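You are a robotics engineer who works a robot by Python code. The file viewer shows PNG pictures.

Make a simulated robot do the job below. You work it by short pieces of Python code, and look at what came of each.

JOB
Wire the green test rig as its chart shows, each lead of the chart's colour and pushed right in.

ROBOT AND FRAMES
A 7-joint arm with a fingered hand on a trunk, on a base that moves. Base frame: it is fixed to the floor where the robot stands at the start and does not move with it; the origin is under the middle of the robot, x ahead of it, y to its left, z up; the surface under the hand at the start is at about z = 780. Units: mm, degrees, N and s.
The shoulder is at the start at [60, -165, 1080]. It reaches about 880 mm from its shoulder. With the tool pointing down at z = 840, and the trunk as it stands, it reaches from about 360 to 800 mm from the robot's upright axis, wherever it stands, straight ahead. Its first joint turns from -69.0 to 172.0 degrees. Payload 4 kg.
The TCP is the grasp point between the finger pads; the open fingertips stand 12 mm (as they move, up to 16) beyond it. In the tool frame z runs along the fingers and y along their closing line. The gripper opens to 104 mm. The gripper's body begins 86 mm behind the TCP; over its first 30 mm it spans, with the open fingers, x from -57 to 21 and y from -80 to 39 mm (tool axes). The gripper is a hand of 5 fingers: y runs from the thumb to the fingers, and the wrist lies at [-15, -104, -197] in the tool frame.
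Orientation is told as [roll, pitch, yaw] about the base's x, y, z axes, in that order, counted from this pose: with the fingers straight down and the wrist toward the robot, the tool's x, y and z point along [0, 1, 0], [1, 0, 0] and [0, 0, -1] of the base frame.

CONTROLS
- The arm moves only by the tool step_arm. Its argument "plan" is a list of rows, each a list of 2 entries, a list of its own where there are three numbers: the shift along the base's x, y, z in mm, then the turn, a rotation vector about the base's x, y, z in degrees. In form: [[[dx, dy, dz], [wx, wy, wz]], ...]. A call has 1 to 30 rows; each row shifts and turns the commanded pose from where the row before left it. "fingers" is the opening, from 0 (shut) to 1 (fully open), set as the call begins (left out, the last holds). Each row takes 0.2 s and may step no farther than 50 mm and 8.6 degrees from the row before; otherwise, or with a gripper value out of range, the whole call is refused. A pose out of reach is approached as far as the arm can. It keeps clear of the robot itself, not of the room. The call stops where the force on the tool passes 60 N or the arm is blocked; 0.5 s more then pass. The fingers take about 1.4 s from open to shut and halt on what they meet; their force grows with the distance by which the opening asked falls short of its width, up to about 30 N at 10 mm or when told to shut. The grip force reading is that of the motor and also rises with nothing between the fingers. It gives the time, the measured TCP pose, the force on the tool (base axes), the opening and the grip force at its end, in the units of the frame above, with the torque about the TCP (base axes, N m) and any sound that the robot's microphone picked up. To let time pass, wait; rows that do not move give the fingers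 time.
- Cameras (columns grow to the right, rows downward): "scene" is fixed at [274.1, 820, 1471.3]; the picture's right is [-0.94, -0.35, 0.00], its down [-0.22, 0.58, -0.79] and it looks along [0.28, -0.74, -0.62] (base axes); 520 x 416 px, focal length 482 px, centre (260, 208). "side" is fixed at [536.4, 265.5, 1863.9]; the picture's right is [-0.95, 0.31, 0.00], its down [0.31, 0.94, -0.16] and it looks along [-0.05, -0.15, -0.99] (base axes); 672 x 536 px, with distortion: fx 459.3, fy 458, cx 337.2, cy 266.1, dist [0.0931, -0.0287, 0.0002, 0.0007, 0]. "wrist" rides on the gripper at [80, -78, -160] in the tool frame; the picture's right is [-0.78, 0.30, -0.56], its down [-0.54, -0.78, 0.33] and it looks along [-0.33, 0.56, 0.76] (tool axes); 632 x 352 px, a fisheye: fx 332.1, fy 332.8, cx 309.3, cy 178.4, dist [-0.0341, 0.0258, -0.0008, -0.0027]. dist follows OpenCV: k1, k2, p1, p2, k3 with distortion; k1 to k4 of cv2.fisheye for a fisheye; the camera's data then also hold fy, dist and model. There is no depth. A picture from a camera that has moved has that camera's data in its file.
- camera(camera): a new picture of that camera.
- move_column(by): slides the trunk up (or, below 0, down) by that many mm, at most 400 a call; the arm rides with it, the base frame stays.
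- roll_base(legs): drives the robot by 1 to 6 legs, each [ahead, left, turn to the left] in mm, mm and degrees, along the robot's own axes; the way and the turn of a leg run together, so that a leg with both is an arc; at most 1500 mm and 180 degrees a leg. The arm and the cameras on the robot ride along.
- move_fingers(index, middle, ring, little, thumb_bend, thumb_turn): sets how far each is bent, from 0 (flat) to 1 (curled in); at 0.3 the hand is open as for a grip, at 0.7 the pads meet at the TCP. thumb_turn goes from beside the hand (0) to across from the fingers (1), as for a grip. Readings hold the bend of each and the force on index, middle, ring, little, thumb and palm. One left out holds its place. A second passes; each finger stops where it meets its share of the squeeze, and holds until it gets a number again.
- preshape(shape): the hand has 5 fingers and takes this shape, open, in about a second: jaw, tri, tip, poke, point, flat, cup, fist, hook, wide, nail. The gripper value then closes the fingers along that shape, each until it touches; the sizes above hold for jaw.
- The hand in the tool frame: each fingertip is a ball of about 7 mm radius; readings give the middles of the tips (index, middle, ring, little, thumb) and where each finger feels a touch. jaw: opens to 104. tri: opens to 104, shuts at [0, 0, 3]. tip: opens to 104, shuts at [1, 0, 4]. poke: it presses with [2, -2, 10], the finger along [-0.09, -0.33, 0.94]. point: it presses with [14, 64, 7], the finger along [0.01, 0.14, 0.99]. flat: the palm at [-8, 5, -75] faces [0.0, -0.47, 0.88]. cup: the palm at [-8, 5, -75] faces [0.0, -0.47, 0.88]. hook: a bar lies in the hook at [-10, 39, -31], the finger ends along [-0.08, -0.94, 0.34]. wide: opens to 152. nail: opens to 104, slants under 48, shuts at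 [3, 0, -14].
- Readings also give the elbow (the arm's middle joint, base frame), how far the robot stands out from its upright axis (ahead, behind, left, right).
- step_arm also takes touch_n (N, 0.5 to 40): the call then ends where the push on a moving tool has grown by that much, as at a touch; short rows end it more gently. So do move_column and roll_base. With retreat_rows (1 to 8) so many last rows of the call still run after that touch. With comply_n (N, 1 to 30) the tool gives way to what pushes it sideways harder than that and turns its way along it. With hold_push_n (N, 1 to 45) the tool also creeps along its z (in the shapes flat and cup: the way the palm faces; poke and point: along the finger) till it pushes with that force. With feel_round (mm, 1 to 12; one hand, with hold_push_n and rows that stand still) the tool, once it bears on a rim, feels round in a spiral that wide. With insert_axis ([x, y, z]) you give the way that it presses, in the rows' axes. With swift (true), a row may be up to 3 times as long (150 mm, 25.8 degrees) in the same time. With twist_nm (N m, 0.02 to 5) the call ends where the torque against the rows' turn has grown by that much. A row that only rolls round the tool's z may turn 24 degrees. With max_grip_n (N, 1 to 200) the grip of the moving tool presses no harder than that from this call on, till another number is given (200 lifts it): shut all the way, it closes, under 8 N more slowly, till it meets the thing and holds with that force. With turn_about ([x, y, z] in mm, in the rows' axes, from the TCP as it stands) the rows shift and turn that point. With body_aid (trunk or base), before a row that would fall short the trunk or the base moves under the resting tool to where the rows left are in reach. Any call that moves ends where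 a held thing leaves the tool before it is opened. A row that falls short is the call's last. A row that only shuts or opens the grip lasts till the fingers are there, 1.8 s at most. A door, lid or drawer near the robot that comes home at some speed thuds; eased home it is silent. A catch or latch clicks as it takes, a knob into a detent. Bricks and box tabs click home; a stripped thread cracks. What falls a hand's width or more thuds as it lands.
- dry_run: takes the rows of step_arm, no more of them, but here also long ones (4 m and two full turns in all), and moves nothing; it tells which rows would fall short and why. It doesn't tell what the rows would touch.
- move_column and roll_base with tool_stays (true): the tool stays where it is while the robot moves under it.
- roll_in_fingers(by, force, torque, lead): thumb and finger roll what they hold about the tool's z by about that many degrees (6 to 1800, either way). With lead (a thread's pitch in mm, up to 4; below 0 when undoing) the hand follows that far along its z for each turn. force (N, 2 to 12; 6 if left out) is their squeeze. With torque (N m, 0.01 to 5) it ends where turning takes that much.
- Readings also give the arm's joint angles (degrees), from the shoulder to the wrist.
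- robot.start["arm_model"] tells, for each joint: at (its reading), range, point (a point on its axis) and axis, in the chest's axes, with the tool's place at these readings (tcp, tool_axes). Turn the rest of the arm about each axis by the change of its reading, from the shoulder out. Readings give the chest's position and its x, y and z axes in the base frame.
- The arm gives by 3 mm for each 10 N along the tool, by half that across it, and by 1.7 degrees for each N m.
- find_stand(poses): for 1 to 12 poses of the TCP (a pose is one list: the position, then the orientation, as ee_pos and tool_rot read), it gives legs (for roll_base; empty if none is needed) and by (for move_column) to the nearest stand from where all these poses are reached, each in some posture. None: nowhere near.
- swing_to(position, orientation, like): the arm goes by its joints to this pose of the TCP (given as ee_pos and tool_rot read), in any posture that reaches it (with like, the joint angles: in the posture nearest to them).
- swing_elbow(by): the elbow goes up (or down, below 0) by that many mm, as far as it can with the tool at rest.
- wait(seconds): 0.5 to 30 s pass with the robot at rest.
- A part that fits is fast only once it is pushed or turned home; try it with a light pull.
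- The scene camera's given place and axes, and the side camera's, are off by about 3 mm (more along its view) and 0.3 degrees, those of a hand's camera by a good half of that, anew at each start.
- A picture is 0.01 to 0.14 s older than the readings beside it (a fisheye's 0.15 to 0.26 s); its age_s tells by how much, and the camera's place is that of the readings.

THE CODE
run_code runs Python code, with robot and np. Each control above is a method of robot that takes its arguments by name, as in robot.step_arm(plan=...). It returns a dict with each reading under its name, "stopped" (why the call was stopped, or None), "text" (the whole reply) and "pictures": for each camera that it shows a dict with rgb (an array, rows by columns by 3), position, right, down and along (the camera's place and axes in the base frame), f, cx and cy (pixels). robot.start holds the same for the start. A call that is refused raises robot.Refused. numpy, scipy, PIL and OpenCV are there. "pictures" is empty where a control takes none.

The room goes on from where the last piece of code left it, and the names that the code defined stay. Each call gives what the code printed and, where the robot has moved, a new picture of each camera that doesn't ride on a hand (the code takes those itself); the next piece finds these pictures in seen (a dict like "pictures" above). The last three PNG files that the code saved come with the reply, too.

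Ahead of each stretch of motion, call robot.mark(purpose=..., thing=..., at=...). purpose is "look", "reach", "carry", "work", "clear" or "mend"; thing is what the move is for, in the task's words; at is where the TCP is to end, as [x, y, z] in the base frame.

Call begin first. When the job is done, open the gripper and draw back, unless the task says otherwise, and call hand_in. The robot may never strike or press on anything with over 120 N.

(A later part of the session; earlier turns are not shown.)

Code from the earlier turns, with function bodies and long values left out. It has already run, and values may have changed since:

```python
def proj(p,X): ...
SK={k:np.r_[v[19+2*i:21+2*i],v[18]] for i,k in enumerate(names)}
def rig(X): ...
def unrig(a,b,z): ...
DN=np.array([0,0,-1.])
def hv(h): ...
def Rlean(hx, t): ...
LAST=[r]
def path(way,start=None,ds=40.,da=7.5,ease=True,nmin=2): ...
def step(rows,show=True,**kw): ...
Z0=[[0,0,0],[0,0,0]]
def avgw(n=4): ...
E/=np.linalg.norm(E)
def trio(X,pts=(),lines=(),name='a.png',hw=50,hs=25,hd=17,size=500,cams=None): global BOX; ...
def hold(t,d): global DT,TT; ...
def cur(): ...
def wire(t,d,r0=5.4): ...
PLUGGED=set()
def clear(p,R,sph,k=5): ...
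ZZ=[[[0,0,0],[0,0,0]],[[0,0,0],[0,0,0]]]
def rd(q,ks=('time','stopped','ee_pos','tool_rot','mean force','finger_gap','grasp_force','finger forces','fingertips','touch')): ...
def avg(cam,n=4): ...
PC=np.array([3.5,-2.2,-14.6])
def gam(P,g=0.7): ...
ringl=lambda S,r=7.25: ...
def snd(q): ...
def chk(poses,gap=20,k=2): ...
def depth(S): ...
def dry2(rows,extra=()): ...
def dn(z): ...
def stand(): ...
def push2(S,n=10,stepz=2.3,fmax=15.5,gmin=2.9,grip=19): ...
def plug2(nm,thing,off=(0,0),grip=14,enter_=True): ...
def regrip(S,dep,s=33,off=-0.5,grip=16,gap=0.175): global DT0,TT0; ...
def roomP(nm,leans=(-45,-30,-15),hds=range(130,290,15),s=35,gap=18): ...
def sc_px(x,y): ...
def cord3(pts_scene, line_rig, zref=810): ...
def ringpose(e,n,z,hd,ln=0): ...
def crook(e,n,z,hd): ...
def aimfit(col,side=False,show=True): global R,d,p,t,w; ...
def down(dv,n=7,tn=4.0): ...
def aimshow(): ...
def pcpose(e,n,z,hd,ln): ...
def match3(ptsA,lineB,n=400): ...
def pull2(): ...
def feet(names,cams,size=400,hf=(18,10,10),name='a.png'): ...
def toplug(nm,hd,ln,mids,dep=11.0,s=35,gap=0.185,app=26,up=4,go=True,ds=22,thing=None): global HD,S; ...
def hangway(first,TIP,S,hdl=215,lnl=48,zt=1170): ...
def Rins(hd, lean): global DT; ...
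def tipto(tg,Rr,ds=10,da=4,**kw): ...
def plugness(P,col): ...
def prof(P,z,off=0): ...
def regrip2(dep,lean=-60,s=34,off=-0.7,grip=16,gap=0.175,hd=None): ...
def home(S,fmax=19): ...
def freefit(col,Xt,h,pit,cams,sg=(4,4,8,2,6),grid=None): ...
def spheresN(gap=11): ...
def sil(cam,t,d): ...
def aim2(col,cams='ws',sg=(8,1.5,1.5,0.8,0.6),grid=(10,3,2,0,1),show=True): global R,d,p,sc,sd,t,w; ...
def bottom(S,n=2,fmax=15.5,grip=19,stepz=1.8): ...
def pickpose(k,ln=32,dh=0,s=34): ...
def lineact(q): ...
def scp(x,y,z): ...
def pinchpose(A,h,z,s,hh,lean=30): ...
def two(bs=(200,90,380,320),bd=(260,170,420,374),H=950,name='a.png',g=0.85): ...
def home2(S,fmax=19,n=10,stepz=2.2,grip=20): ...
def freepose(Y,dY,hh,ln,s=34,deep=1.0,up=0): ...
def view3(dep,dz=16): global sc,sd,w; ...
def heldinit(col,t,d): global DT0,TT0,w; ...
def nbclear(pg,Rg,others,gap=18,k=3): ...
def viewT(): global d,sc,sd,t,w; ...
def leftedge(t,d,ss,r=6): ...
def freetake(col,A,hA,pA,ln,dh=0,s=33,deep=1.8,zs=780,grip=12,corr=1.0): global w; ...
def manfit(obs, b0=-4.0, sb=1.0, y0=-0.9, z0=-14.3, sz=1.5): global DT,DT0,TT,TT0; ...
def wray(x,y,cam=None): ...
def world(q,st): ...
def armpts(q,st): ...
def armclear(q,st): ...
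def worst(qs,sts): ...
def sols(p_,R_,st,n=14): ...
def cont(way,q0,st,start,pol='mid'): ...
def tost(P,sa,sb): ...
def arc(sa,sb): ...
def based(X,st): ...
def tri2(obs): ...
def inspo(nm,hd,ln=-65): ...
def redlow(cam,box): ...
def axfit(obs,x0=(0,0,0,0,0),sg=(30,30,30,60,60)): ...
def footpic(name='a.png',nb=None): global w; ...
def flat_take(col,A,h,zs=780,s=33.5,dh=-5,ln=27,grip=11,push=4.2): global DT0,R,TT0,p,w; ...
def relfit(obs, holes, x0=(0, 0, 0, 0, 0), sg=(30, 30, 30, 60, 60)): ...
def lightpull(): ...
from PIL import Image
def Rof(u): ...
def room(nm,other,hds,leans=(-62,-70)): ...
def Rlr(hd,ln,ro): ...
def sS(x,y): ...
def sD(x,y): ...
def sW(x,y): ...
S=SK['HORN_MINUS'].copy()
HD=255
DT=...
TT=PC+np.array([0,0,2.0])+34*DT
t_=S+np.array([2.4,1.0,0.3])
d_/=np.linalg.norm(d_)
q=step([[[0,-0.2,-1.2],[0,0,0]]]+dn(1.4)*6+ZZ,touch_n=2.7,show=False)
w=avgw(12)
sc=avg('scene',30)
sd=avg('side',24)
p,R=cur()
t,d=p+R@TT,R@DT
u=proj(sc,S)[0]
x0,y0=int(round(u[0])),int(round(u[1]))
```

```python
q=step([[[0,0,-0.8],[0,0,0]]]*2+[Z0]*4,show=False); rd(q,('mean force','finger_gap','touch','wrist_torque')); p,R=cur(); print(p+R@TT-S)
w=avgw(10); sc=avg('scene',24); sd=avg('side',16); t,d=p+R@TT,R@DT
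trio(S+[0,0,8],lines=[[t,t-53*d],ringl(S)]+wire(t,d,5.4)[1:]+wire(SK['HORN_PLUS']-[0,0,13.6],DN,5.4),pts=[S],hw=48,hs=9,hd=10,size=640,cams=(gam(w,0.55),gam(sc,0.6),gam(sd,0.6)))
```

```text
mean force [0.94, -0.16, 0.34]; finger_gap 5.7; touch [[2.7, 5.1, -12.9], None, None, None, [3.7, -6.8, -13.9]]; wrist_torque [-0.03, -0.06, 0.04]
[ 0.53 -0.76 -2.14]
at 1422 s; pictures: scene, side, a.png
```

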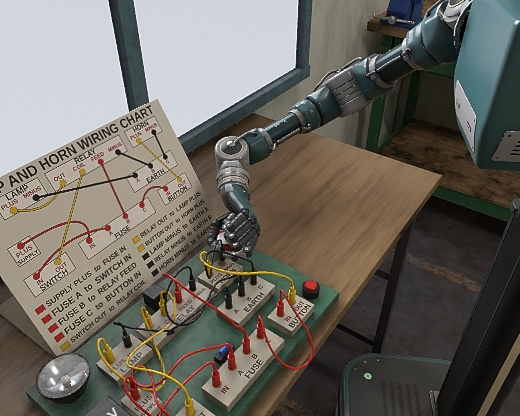

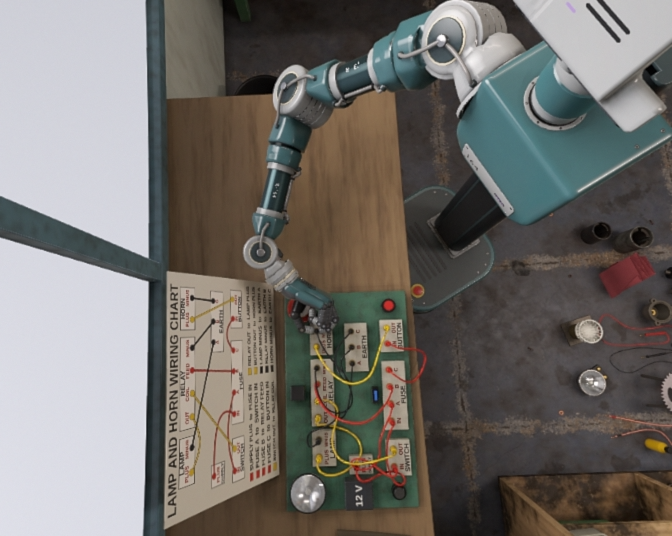

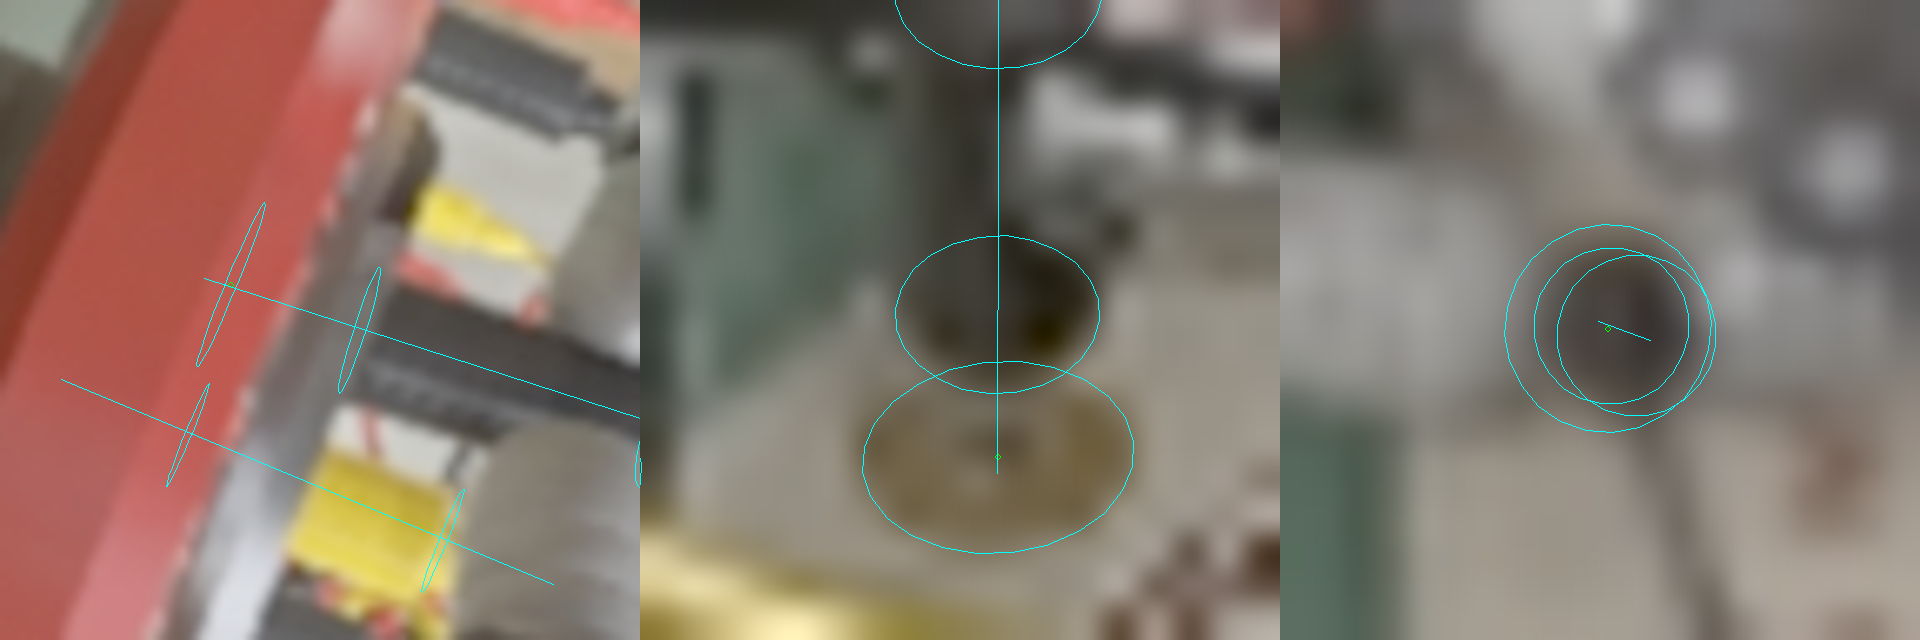

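```python
q=step([[[0.6,-0.2,-1.3],[0,0,0]]]*2+ZZ,show=False); lineact(q)
q=step([[[0.6,-0.2,-1.6],[0,0,0]]]+ZZ,show=False,max_grip_n=15); lineact(q); rd(q,('touch','finger forces'))
view3(depth(S))
```

```text
F [0.05, -0.11, 2.24] gap 5.7 line near -4.7 index 5.9 | pinch near 0.5 index 2.6 up 30.5 | depth 3.0 []
F [-0.75, -0.09, 3.17] gap 6.0 line near -0.8 index 5.4 | pinch near 0.3 index 1.5 up 28.2 | depth 5.3 []
touch [[2.7, 5.2, -13.8], None, None, None, [3.5, -6.8, -14.2]]; finger forces [13.6, 0.0, 0.0, 0.0, 13.4, 0.1]
at 1424 s; pictures: scene, side, a.png
```

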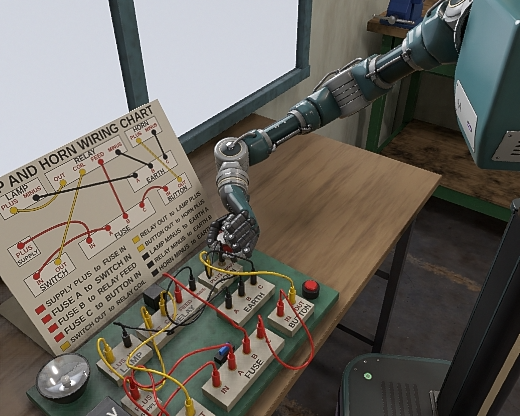

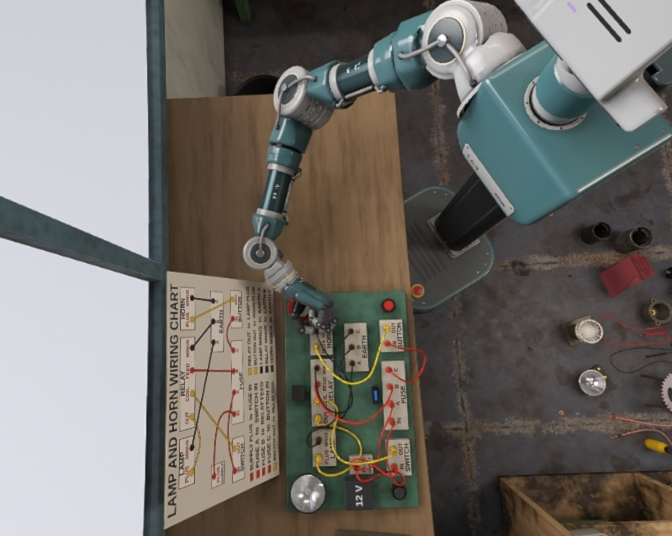

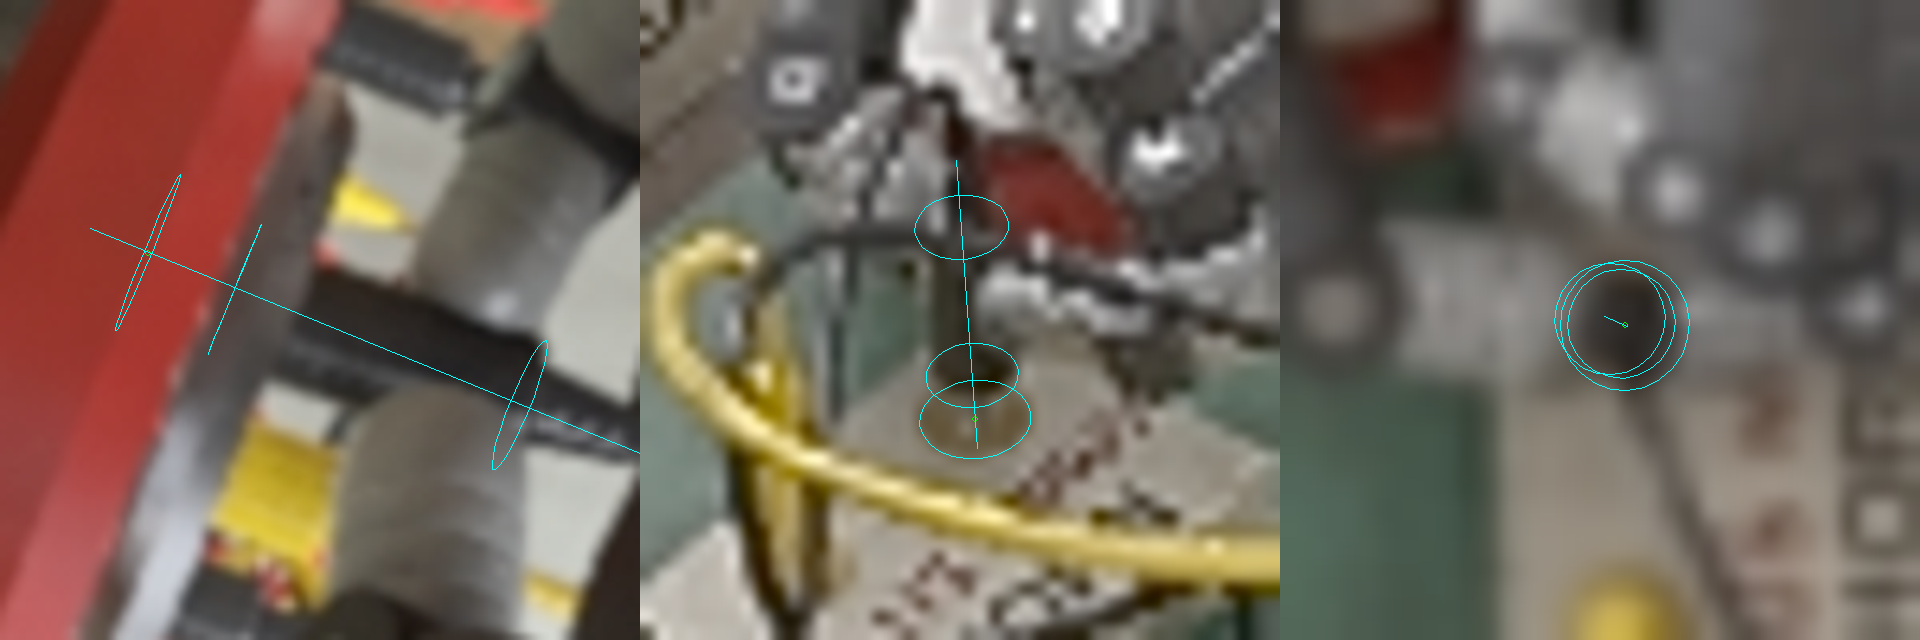

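```python
p,R=cur(); print(clear(p-[0,0,12],R,spheresN(6),4))
def home3(n=12,fmax=19):
    snap=False
    for i in range(n):
        r_=home2(S,n=1); q=LAST[0]
        if snd(q): snap=True
        if r_ in('force','slip'): return r_,snap
        if snap and q['mean force'][2]>14.5: return 'home',snap
        if max(q['finger forces'][1:4]+q['finger forces'][5:])>1.5 or clear(*cur(),spheresN(6),1)[0][0]<1.0: return 'near',snap
    return 'rows',snap
print(home3(10)); rd(LAST[0],('touch','finger forces')); print(clear(*cur(),spheresN(6),3))
view3(13.6)
```

```text
[(1.5, 'tP1', 'horn'), (6.7, 'tMCP', 'horn'), (7.4, 'tIP', 'horn'), (8.6, 'cam', 'table')]
F [-0.34, 0.2, 3.99] gap 6.1 line near -3.1 index 7.9 | pinch near 0.7 index 2.4 up 27.1 | depth 6.0 []
F [-0.29, 0.04, 4.24] gap 6.1 line near -4.0 index 2.4 | pinch near 0.1 index 1.6 up 24.8 | depth 8.4 []
F [0.27, -0.35, 7.18] gap 6.2 line near 5.0 index 8.7 | pinch near 1.3 index 2.2 up 25.6 | depth 8.8 []
F [-0.8, -1.57, 10.03] gap 6.5 line near -7.0 index 7.6 | pinch near -0.2 index 2.7 up 25.3 | depth 9.1 []
F [-0.8, -1.28, 12.6] gap 6.6 line near 0.7 index 5.3 | pinch near 0.7 index 1.7 up 24.3 | depth 10.1 []
F [1.0, -1.3, 14.89] gap 6.7 line near -3.2 index 6.7 | pinch near 0.5 index 0.5 up 23.1 | depth 11.8 []
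F [-1.06, -0.15, 9.7] gap 6.3 line near 1.9 index -0.9 | pinch near 1.5 index -0.0 up 18.5 | depth 15.6 [('heard', 'snap')]
F [-0.56, 0.4, 11.4] gap 6.3 line near 7.4 index -3.1 | pinch near 2.1 index 0.1 up 18.1 | depth 15.8 []
F [-0.35, -1.75, 15.83] gap 6.3 line near -3.3 index 3.6 | pinch near 0.6 index 0.4 up 16.7 | depth 17.2 []
('home', True)
touch [[3.3, 5.7, -12.7], None, None, None, [2.1, -6.3, -15.5]]; finger forces [18.6, 0.0, 0.1, 0.1, 18.5, 0.1]
[(1.5, 'tP1', 'horn'), (6.7, 'tMCP', 'horn'), (7.1, 'tIP', 'horn')]
at 1430 s; pictures: scene, side, a.png
```

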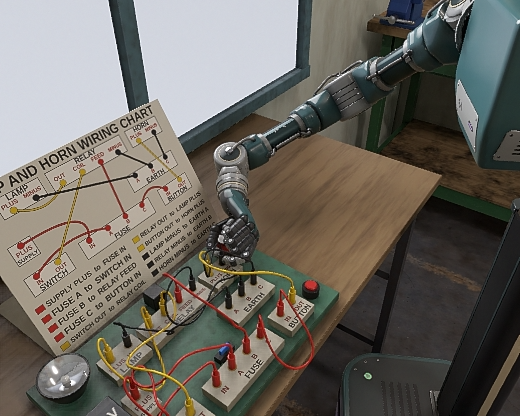

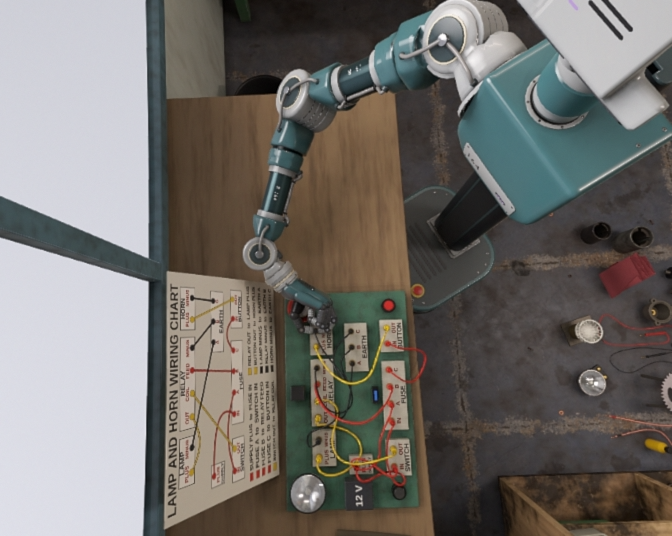

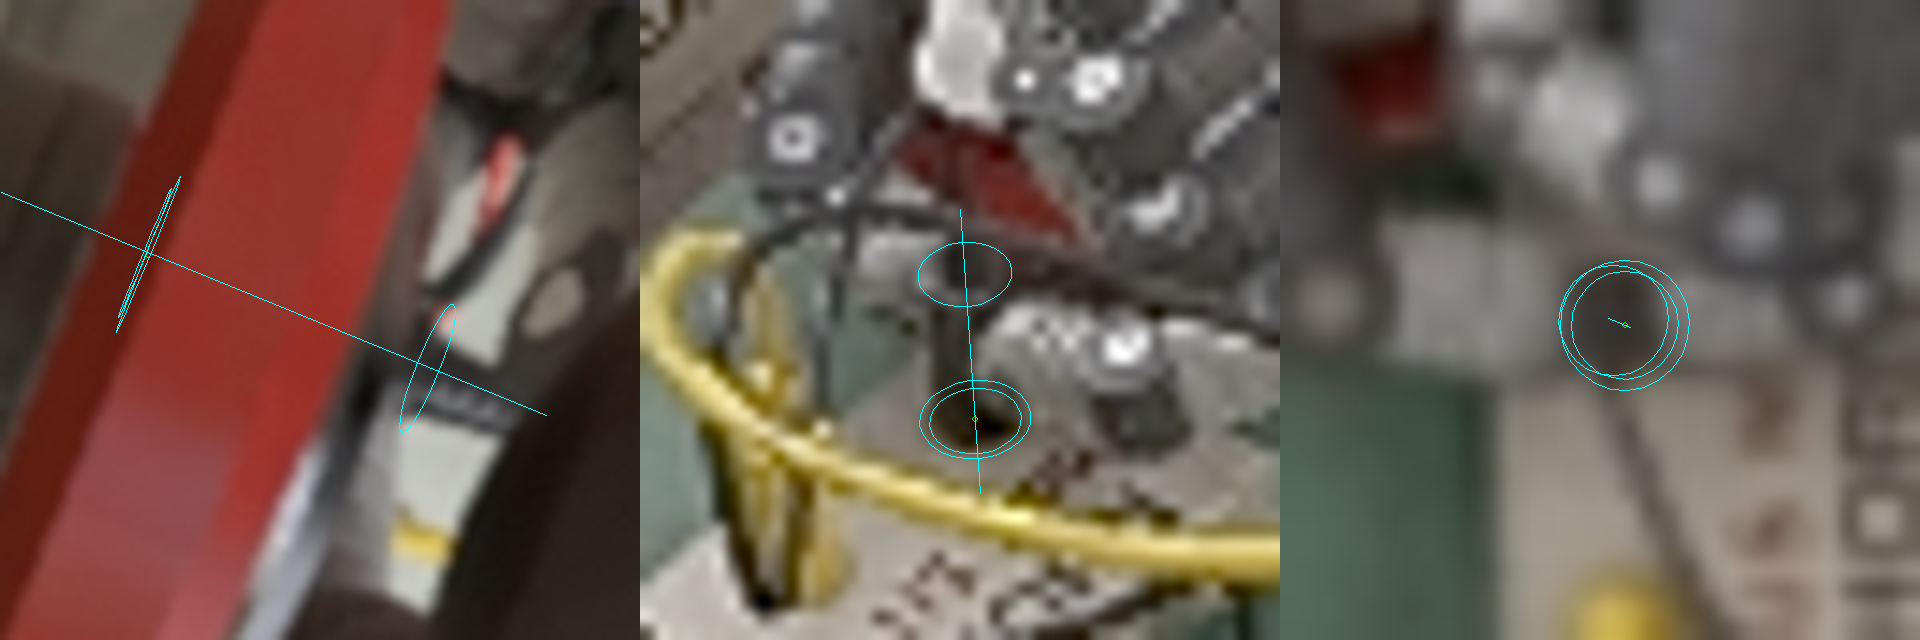

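```python
q=lightpull(); print(depth(S)); PLUGGED.add('HORN_MINUS')
view3(13.6)
```

```text
eased [1.47, -1.43, 2.18]
pull [0.85, -0.47, -2.05] []
14.965674136983125
at 1432 s; pictures: scene, side, a.png
```

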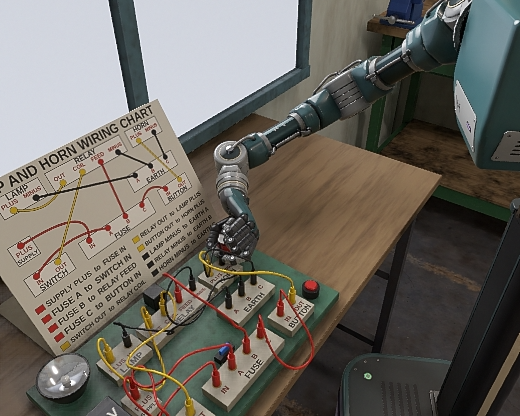

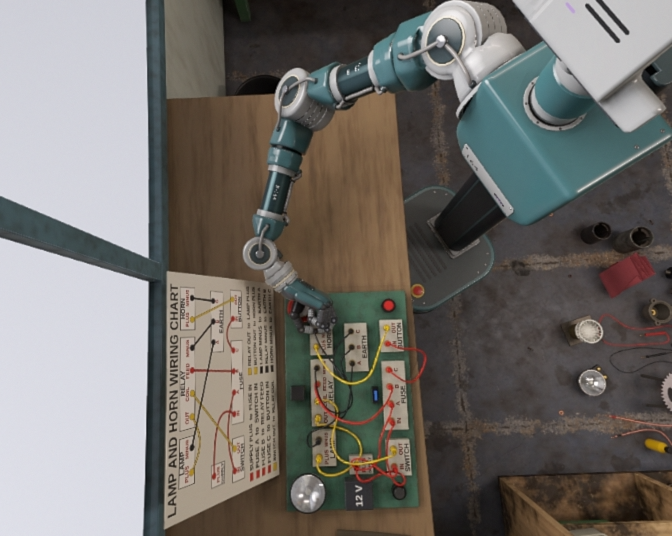

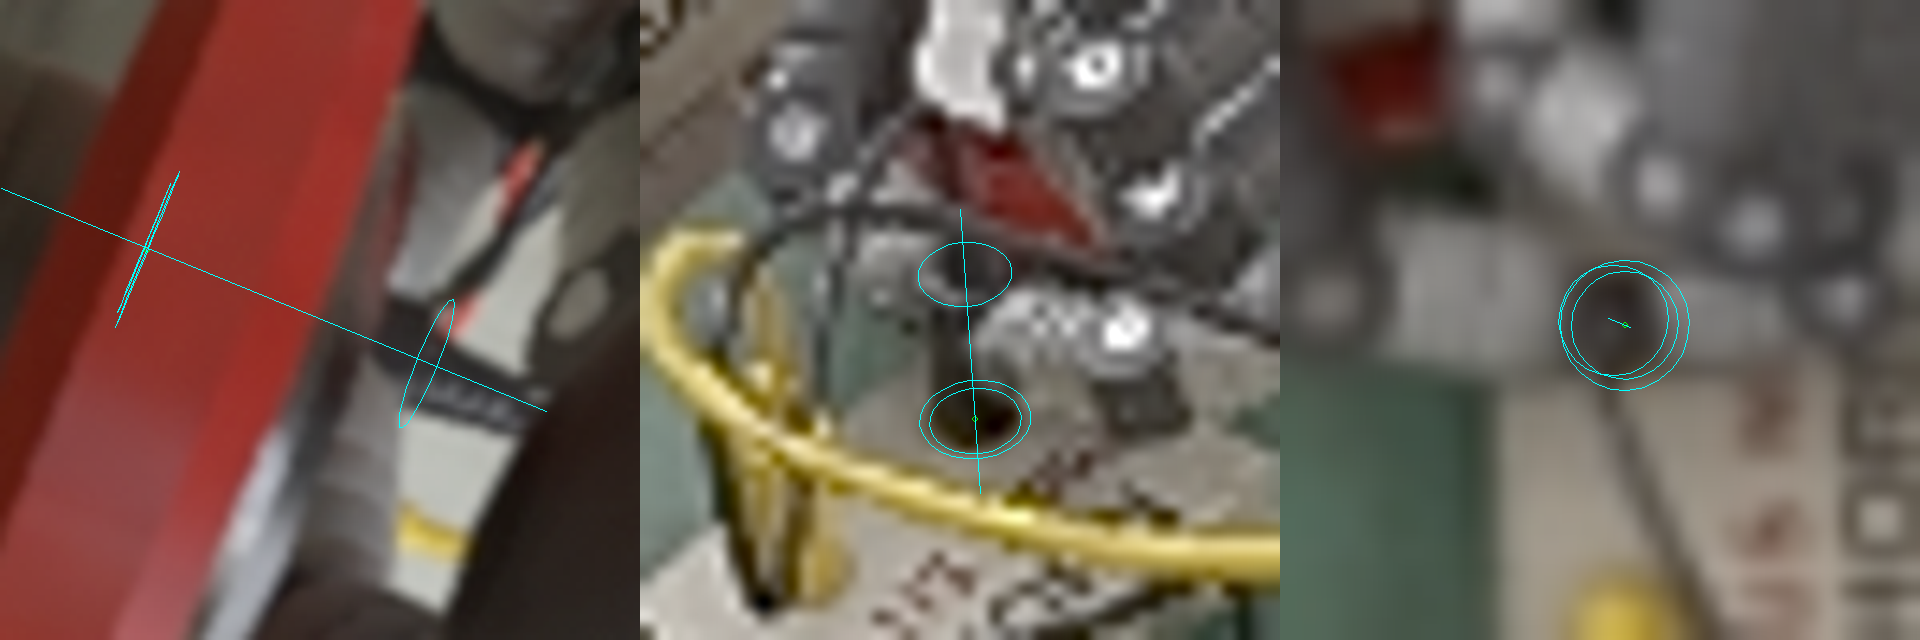

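```python
near=hv(HD); p,R=cur()
w1=(p+6*near+[0,0,8],R); w2=(p+16*near+[0,0,24],R); w3=(p+30*near+[0,0,46],R)
chk(path([w1,w2,w3],ds=4)[1],gap=18,k=3)
robot.mark(purpose='clear',thing='black plug in HORN MINUS',at=w3[0].tolist())
q=step([[[0,0,-0.4],[0,0,0]],Z0],fingers=0.175,show=False); rd(q,('wrist_force','finger_gap','finger forces'))
q=step(path([w1,w2,w3],ds=11,da=5)[0]+[Z0],show=False); rd(q,('stopped','wrist_force','finger forces'))
w=avgw(16); sc=avg('scene',8); sd=avg('side',8); print(rig(w['position']))
Image.fromarray(gam(w,0.7)['rgb']).resize((1896,1056),Image.LANCZOS).save('b.png')
```

```text
least clearance [((3.1, 'itip', 'HORN_MINUS'), 0), ((3.2, 'itip', 'HORN_MINUS'), 1), ((3.6, 'itip', 'HORN_MINUS'), 2), ((4.4, 'itip', 'HORN_MINUS'), 3)]
wrist_force [0.9, 0.0, -0.6]; finger_gap 18.8; finger forces [0.1, 0.1, 0.0, 0.0, 0.1, 0.0]
stopped None; wrist_force [0.6, -0.2, 0.0]; finger forces [0.0, 0.1, 0.1, 0.0, 0.0, 0.0]
[-192.88   82.61  864.99]
at 1436 s; pictures: scene, side, b.png
```

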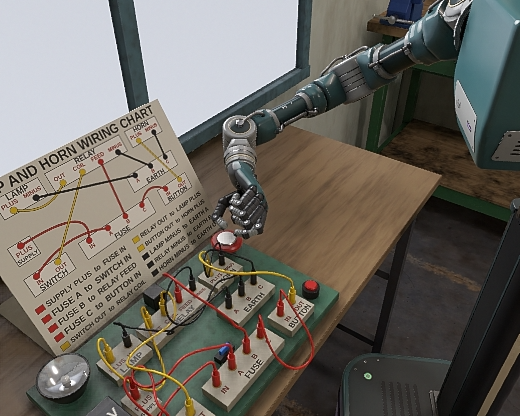

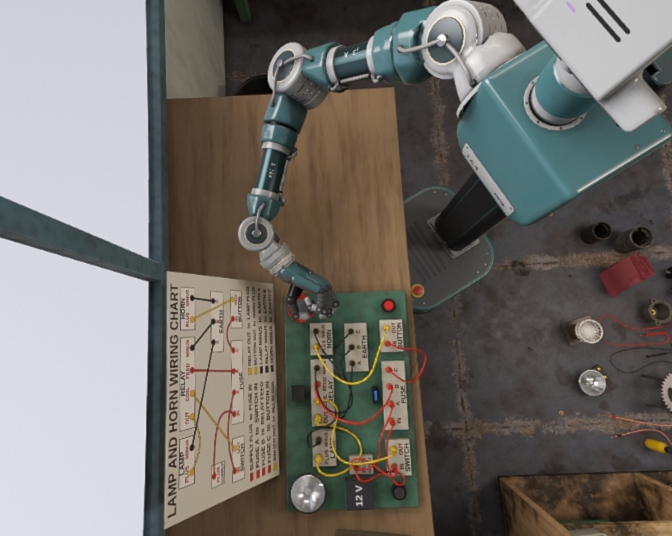

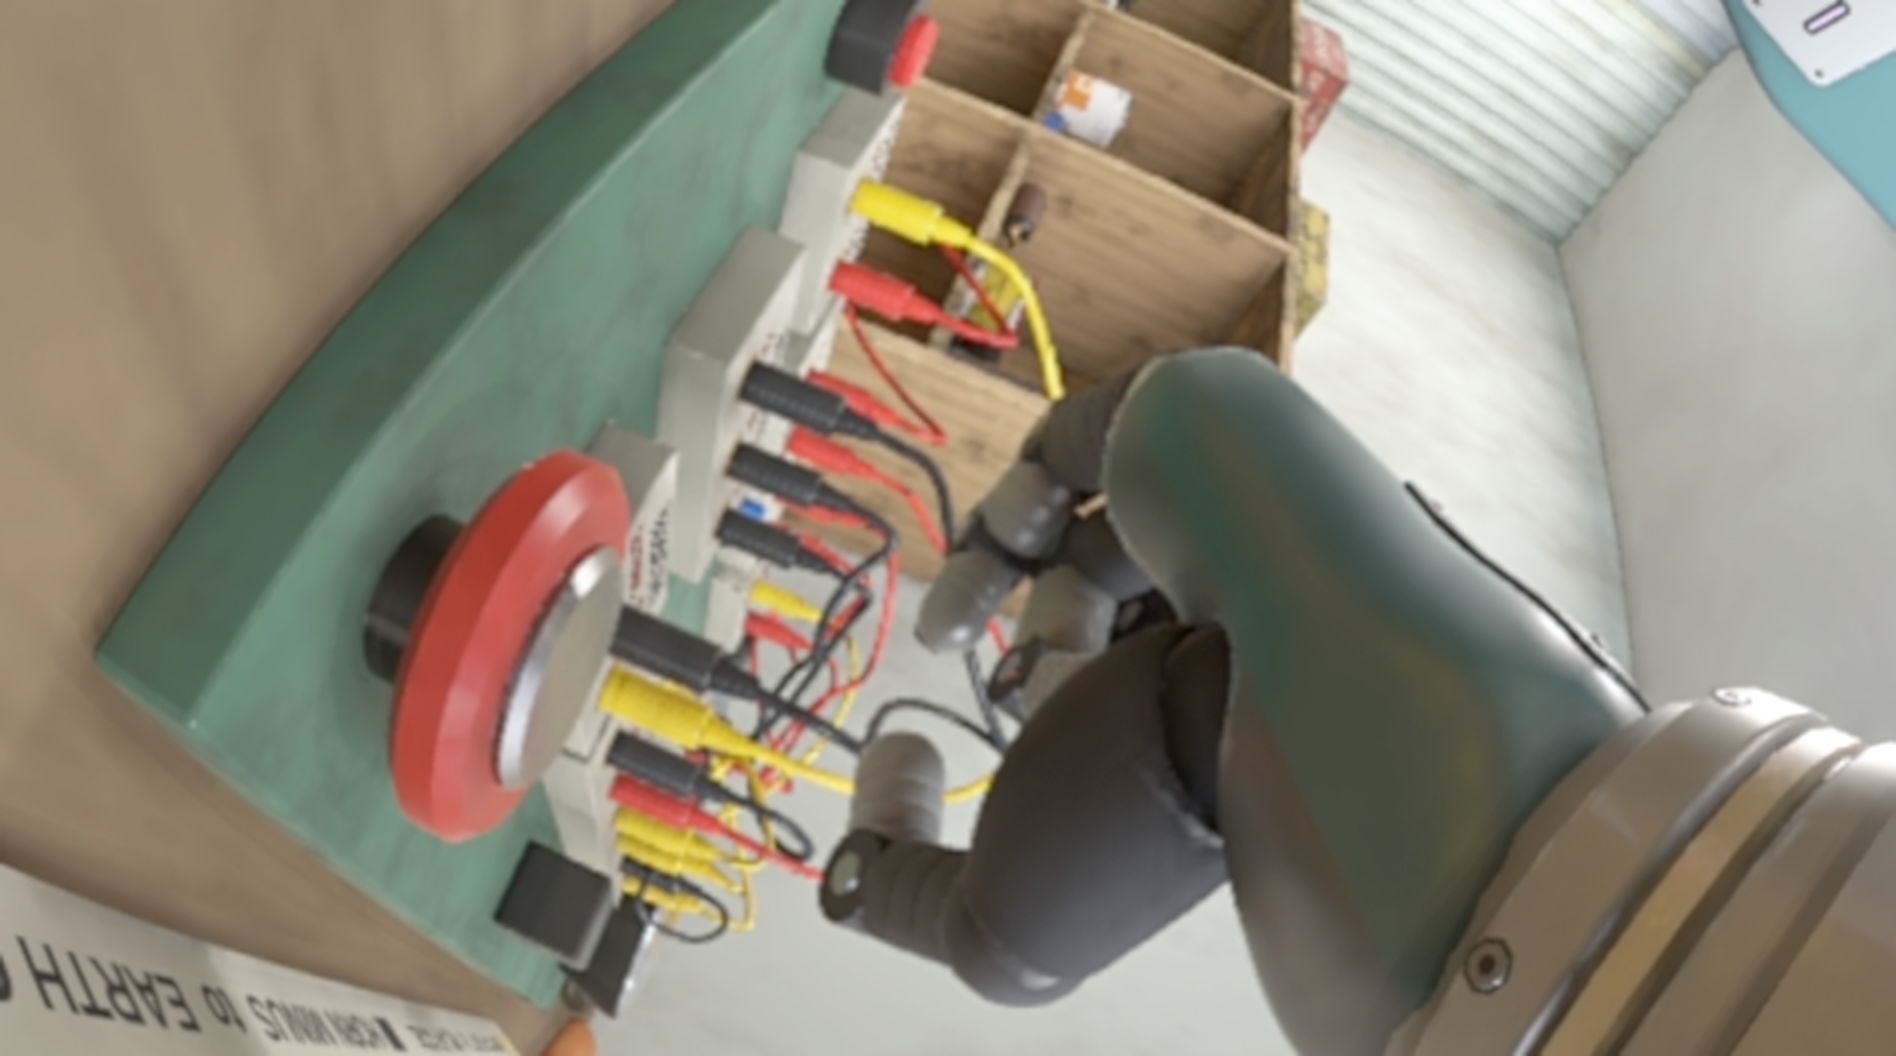

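```python
import cv2
from PIL import ImageDraw
w=avgw(30)
def upright_crop(cam,nm,wmm=26,lo=-8,hi=48,sc_=9,g=0.7,wirez=True):
    S_=SK[nm]; v=S_-cam['position']; v[2]=0; v/=np.linalg.norm(v); lat=np.cross(v,[0,0,1])
    xs=np.arange(int(wmm*sc_))/sc_-wmm/2; zs=hi-np.arange(int((hi-lo)*sc_))/sc_
    P=S_+xs[None,:,None]*lat+zs[:,None,None]*np.array([0,0,1.])
    uv=proj(cam,P.reshape(-1,3)).reshape(len(zs),len(xs),2).astype(np.float32)
    im=cv2.remap(gam(cam,g)['rgb'],uv[...,0],uv[...,1],cv2.INTER_LANCZOS4); I=Image.fromarray(im); D=ImageDraw.Draw(I)
    for z in (0,26.9):
        y=(hi-z)*sc_; D.line([(0,y),(30,y)],fill=(0,255,255)); D.line([(I.width-30,y),(I.width,y)],fill=(0,255,255))
    D.text((3,3),nm,fill=(255,255,255)); return I
def sheet(cam,names,name,**kw):
    ims=[upright_crop(cam,n,**kw) for n in names]; W,H=ims[0].size; k=8; I=Image.new('RGB',(W*min(k,len(ims)),H*((len(ims)+k-1)//k)))
    for i,im in enumerate(ims): I.paste(im,(W*(i%k),H*(i//k)))
    I.save(name)
sheet(w,['BUTTON_OUT','BUTTON_IN','EARTH_C','EARTH_B','EARTH_A','FUSE_C','FUSE_B','SWITCH_OUT','HORN_MINUS','HORN_PLUS','RELAY_MINUS','RELAY_FEED','RELAY_COIL','RELAY_OUT','LAMP_MINUS','SWITCH_IN'],'a.png')
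```

```text
at 1436 s; pictures: a.png
```

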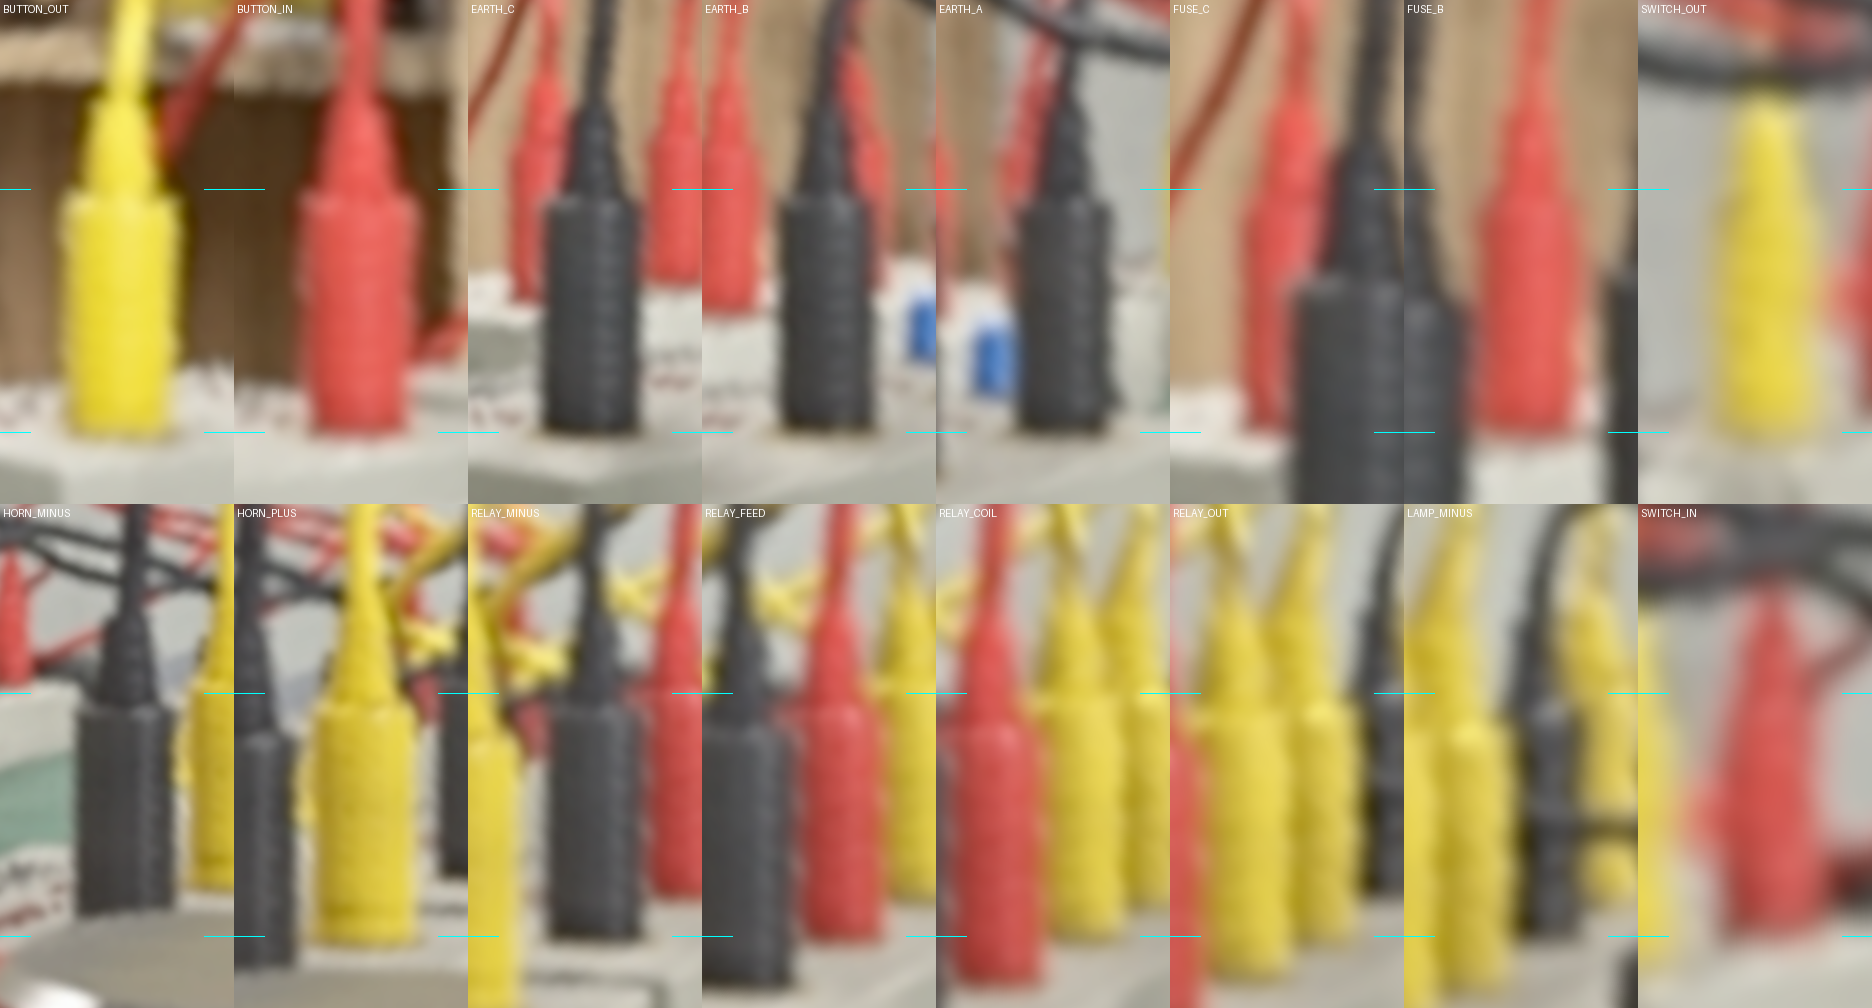

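```python
sheet(w,['FUSE_A','FUSE_IN','SUPPLY_PLUS','LAMP_PLUS','FUSE_B','SWITCH_IN'],'b.png')
sc=avg('scene',40)
ALL=['SUPPLY_PLUS','FUSE_IN','FUSE_A','SWITCH_IN','FUSE_B','RELAY_FEED','FUSE_C','BUTTON_IN','SWITCH_OUT','RELAY_COIL','RELAY_OUT','LAMP_PLUS','BUTTON_OUT','HORN_PLUS','LAMP_MINUS','EARTH_A','RELAY_MINUS','EARTH_B','HORN_MINUS','EARTH_C']
print({n:proj(sc,SK[n])[0].round(0).tolist() for n in ALL})
sheet(sc,ALL,'a.png',lo=-14,hi=44,sc_=8,g=0.65)
```

```text
{'SUPPLY_PLUS': [136.0, 396.0], 'FUSE_IN': [217.0, 383.0], 'FUSE_A': [232.0, 366.0], 'SWITCH_IN': [173.0, 431.0], 'FUSE_B': [246.0, 351.0], 'RELAY_FEED': [179.0, 301.0], 'FUSE_C': [260.0, 336.0], 'BUTTON_IN': [280.0, 314.0], 'SWITCH_OUT': [190.0, 412.0], 'RELAY_COIL': [164.0, 313.0], 'RELAY_OUT': [149.0, 326.0], 'LAMP_PLUS': [111.0, 360.0], 'BUTTON_OUT': [291.0, 301.0], 'HORN_PLUS': [210.0, 274.0], 'LAMP_MINUS': [128.0, 345.0], 'EARTH_A': [229.0, 306.0], 'RELAY_MINUS': [192.0, 289.0], 'EARTH_B': [241.0, 294.0], 'HORN_MINUS': [222.0, 263.0], 'EARTH_C': [253.0, 283.0]}
at 1436 s; pictures: b.png, a.png
```

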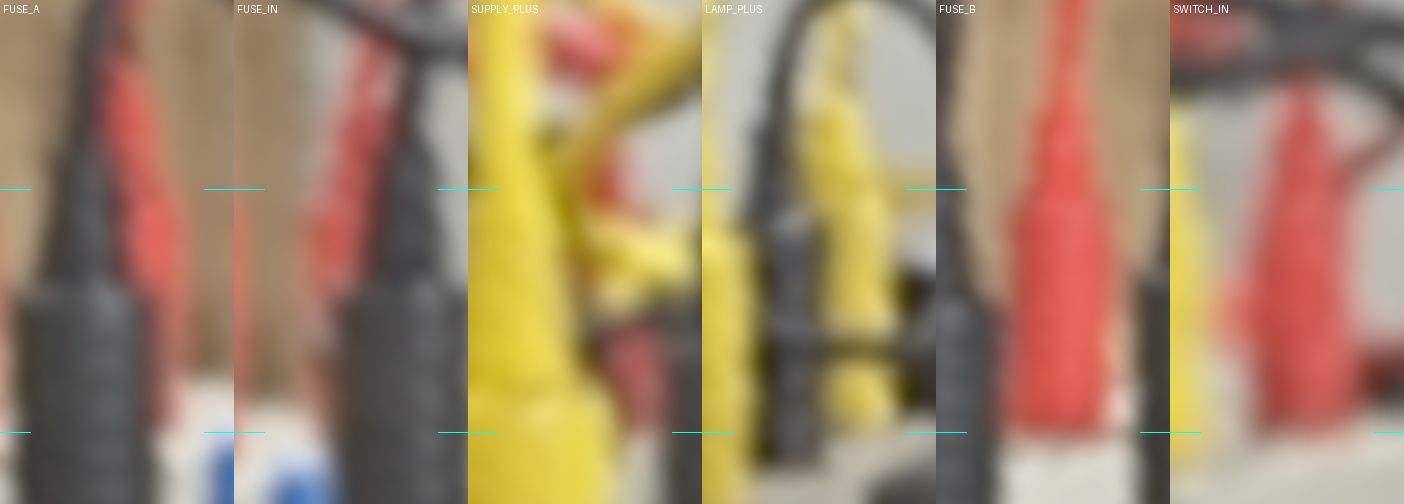

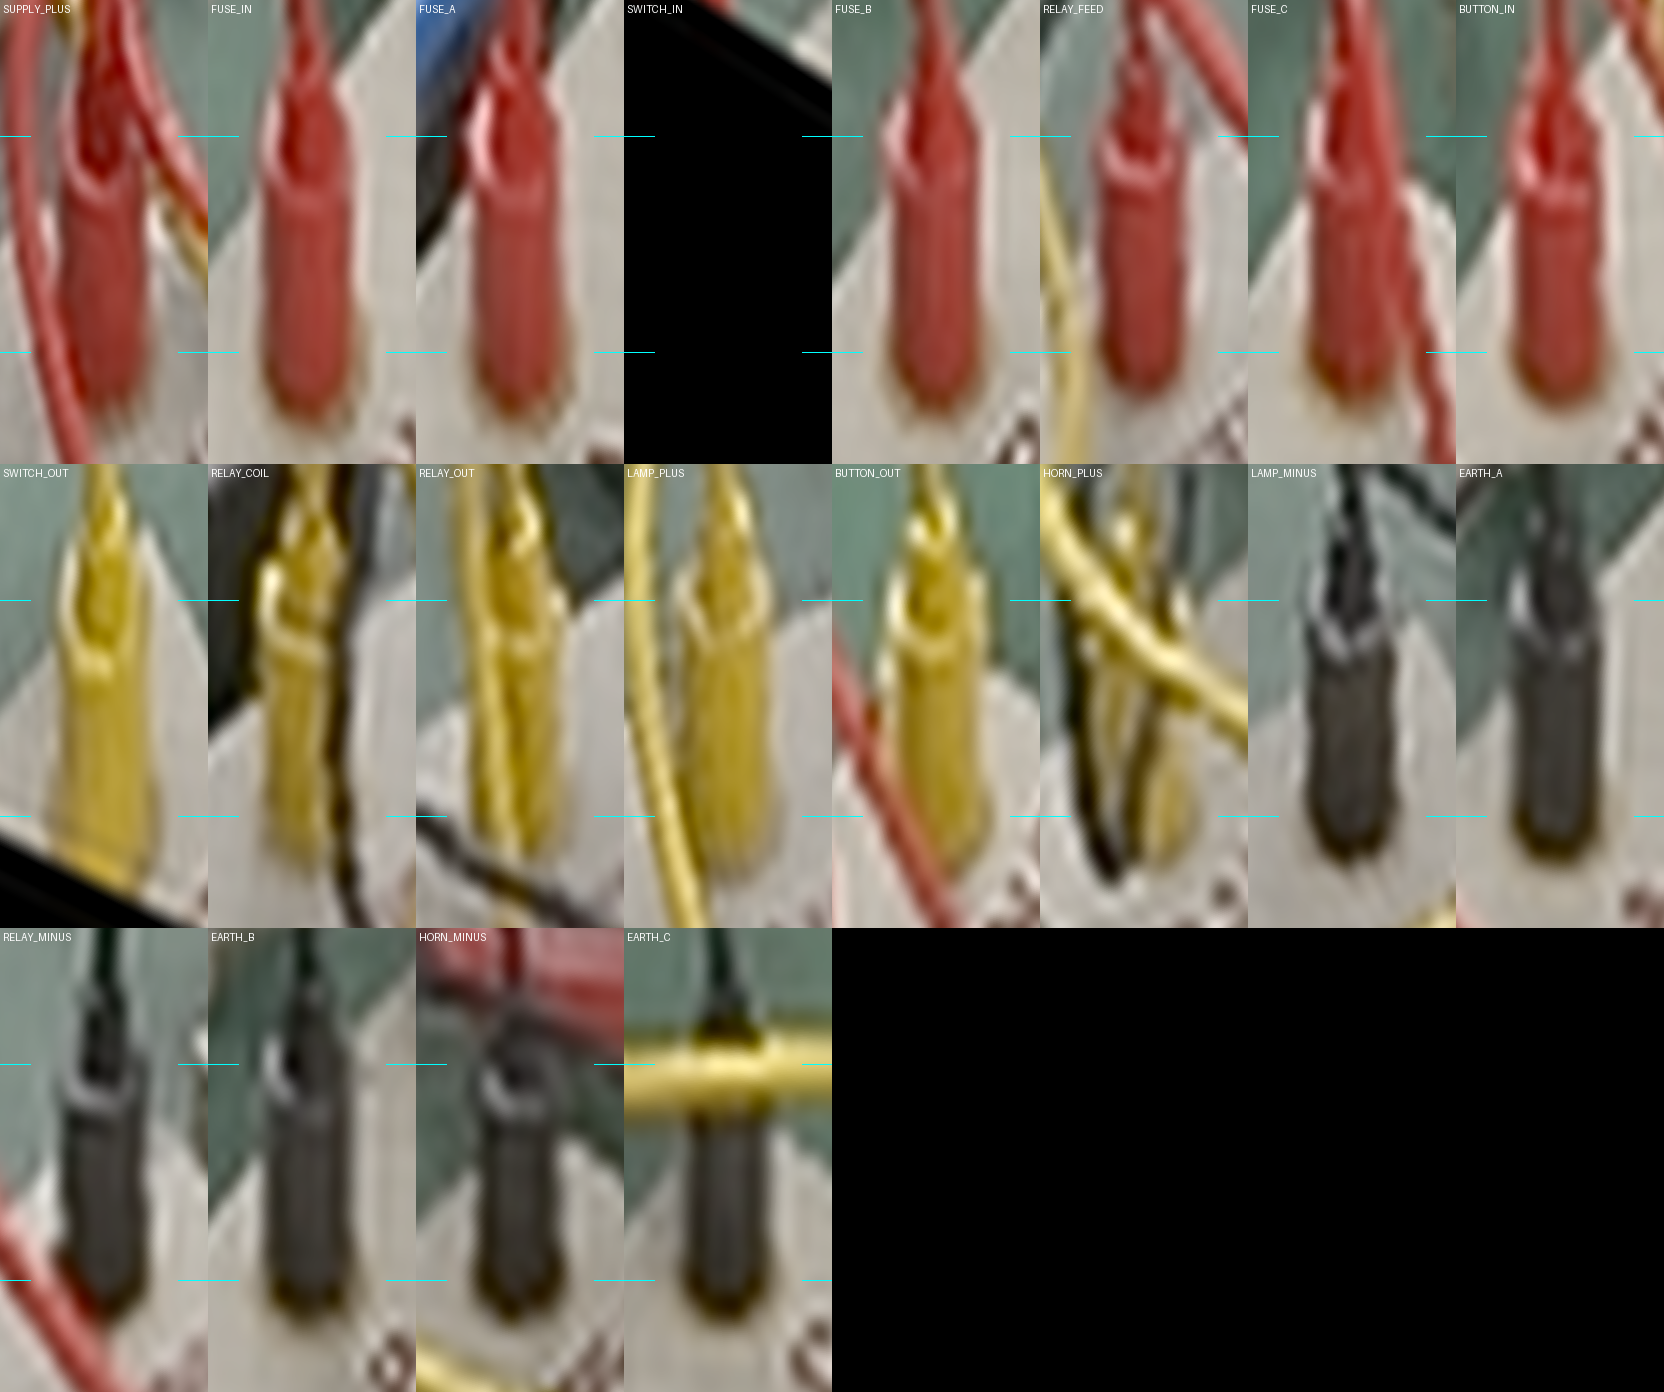

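```python
p,R=cur()
a1=(p-55*E+[0,0,45],Rlean(253,-64)); a2=(unrig(-220,-30,1010),Rlean(240,-45))
rows,poses=path([a1,a2],ds=40,da=7); ok=dry2(rows); print(ok,len(rows)); chk(poses,gap=18,k=1)
qs,em=cont([a1,a2],LAST[0]['joint angles'],stand(),(p,R),pol='near'); print(em,qs[-1].round(0),worst(qs,[stand()]*len(qs)))
if ok:
    robot.mark(purpose='clear',thing='test rig',at=a2[0].tolist())
    q=step(rows[:4],show=False)
    q=step(rows[4:]+[Z0]*3,fingers=1.0,show=False); rd(q,('stopped','wrist_force','finger_gap','ee_pos'))
    sc=avg('scene',16); sd=avg('side',16)
    Image.fromarray(gam(sd,0.8)['rgb']).crop((160,265,440,535)).rotate(-90,expand=True).resize((1620,1680),Image.LANCZOS).save('a.png')
    Image.fromarray(gam(sc,0.8)['rgb']).crop((0,95,345,416)).resize((1725,1605),Image.LANCZOS).save('b.png')
```

```text
True 7
least clearance [((31.3, 'itip', 'HORN_MINUS'), 0), ((49.4, 'itip', 'HORN_MINUS'), 1)]
8.254169788349404e-13 [ 48.  83. -60. 132. -52.  50.  55.] {'table': (48, 'cam'), 'rig': (-29, 'hand'), 'shelf': (378, 'cam'), 'base': (570, 'cam'), 'col': (188, 'hand'), 'unit': (820, 'tip')}
stopped None; wrist_force [0.3, -0.5, -1.1]; finger_gap 99.0; ee_pos [488.6, 26.9, 1007.4]
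at 1439 s; pictures: scene, side, a.png, b.png
```

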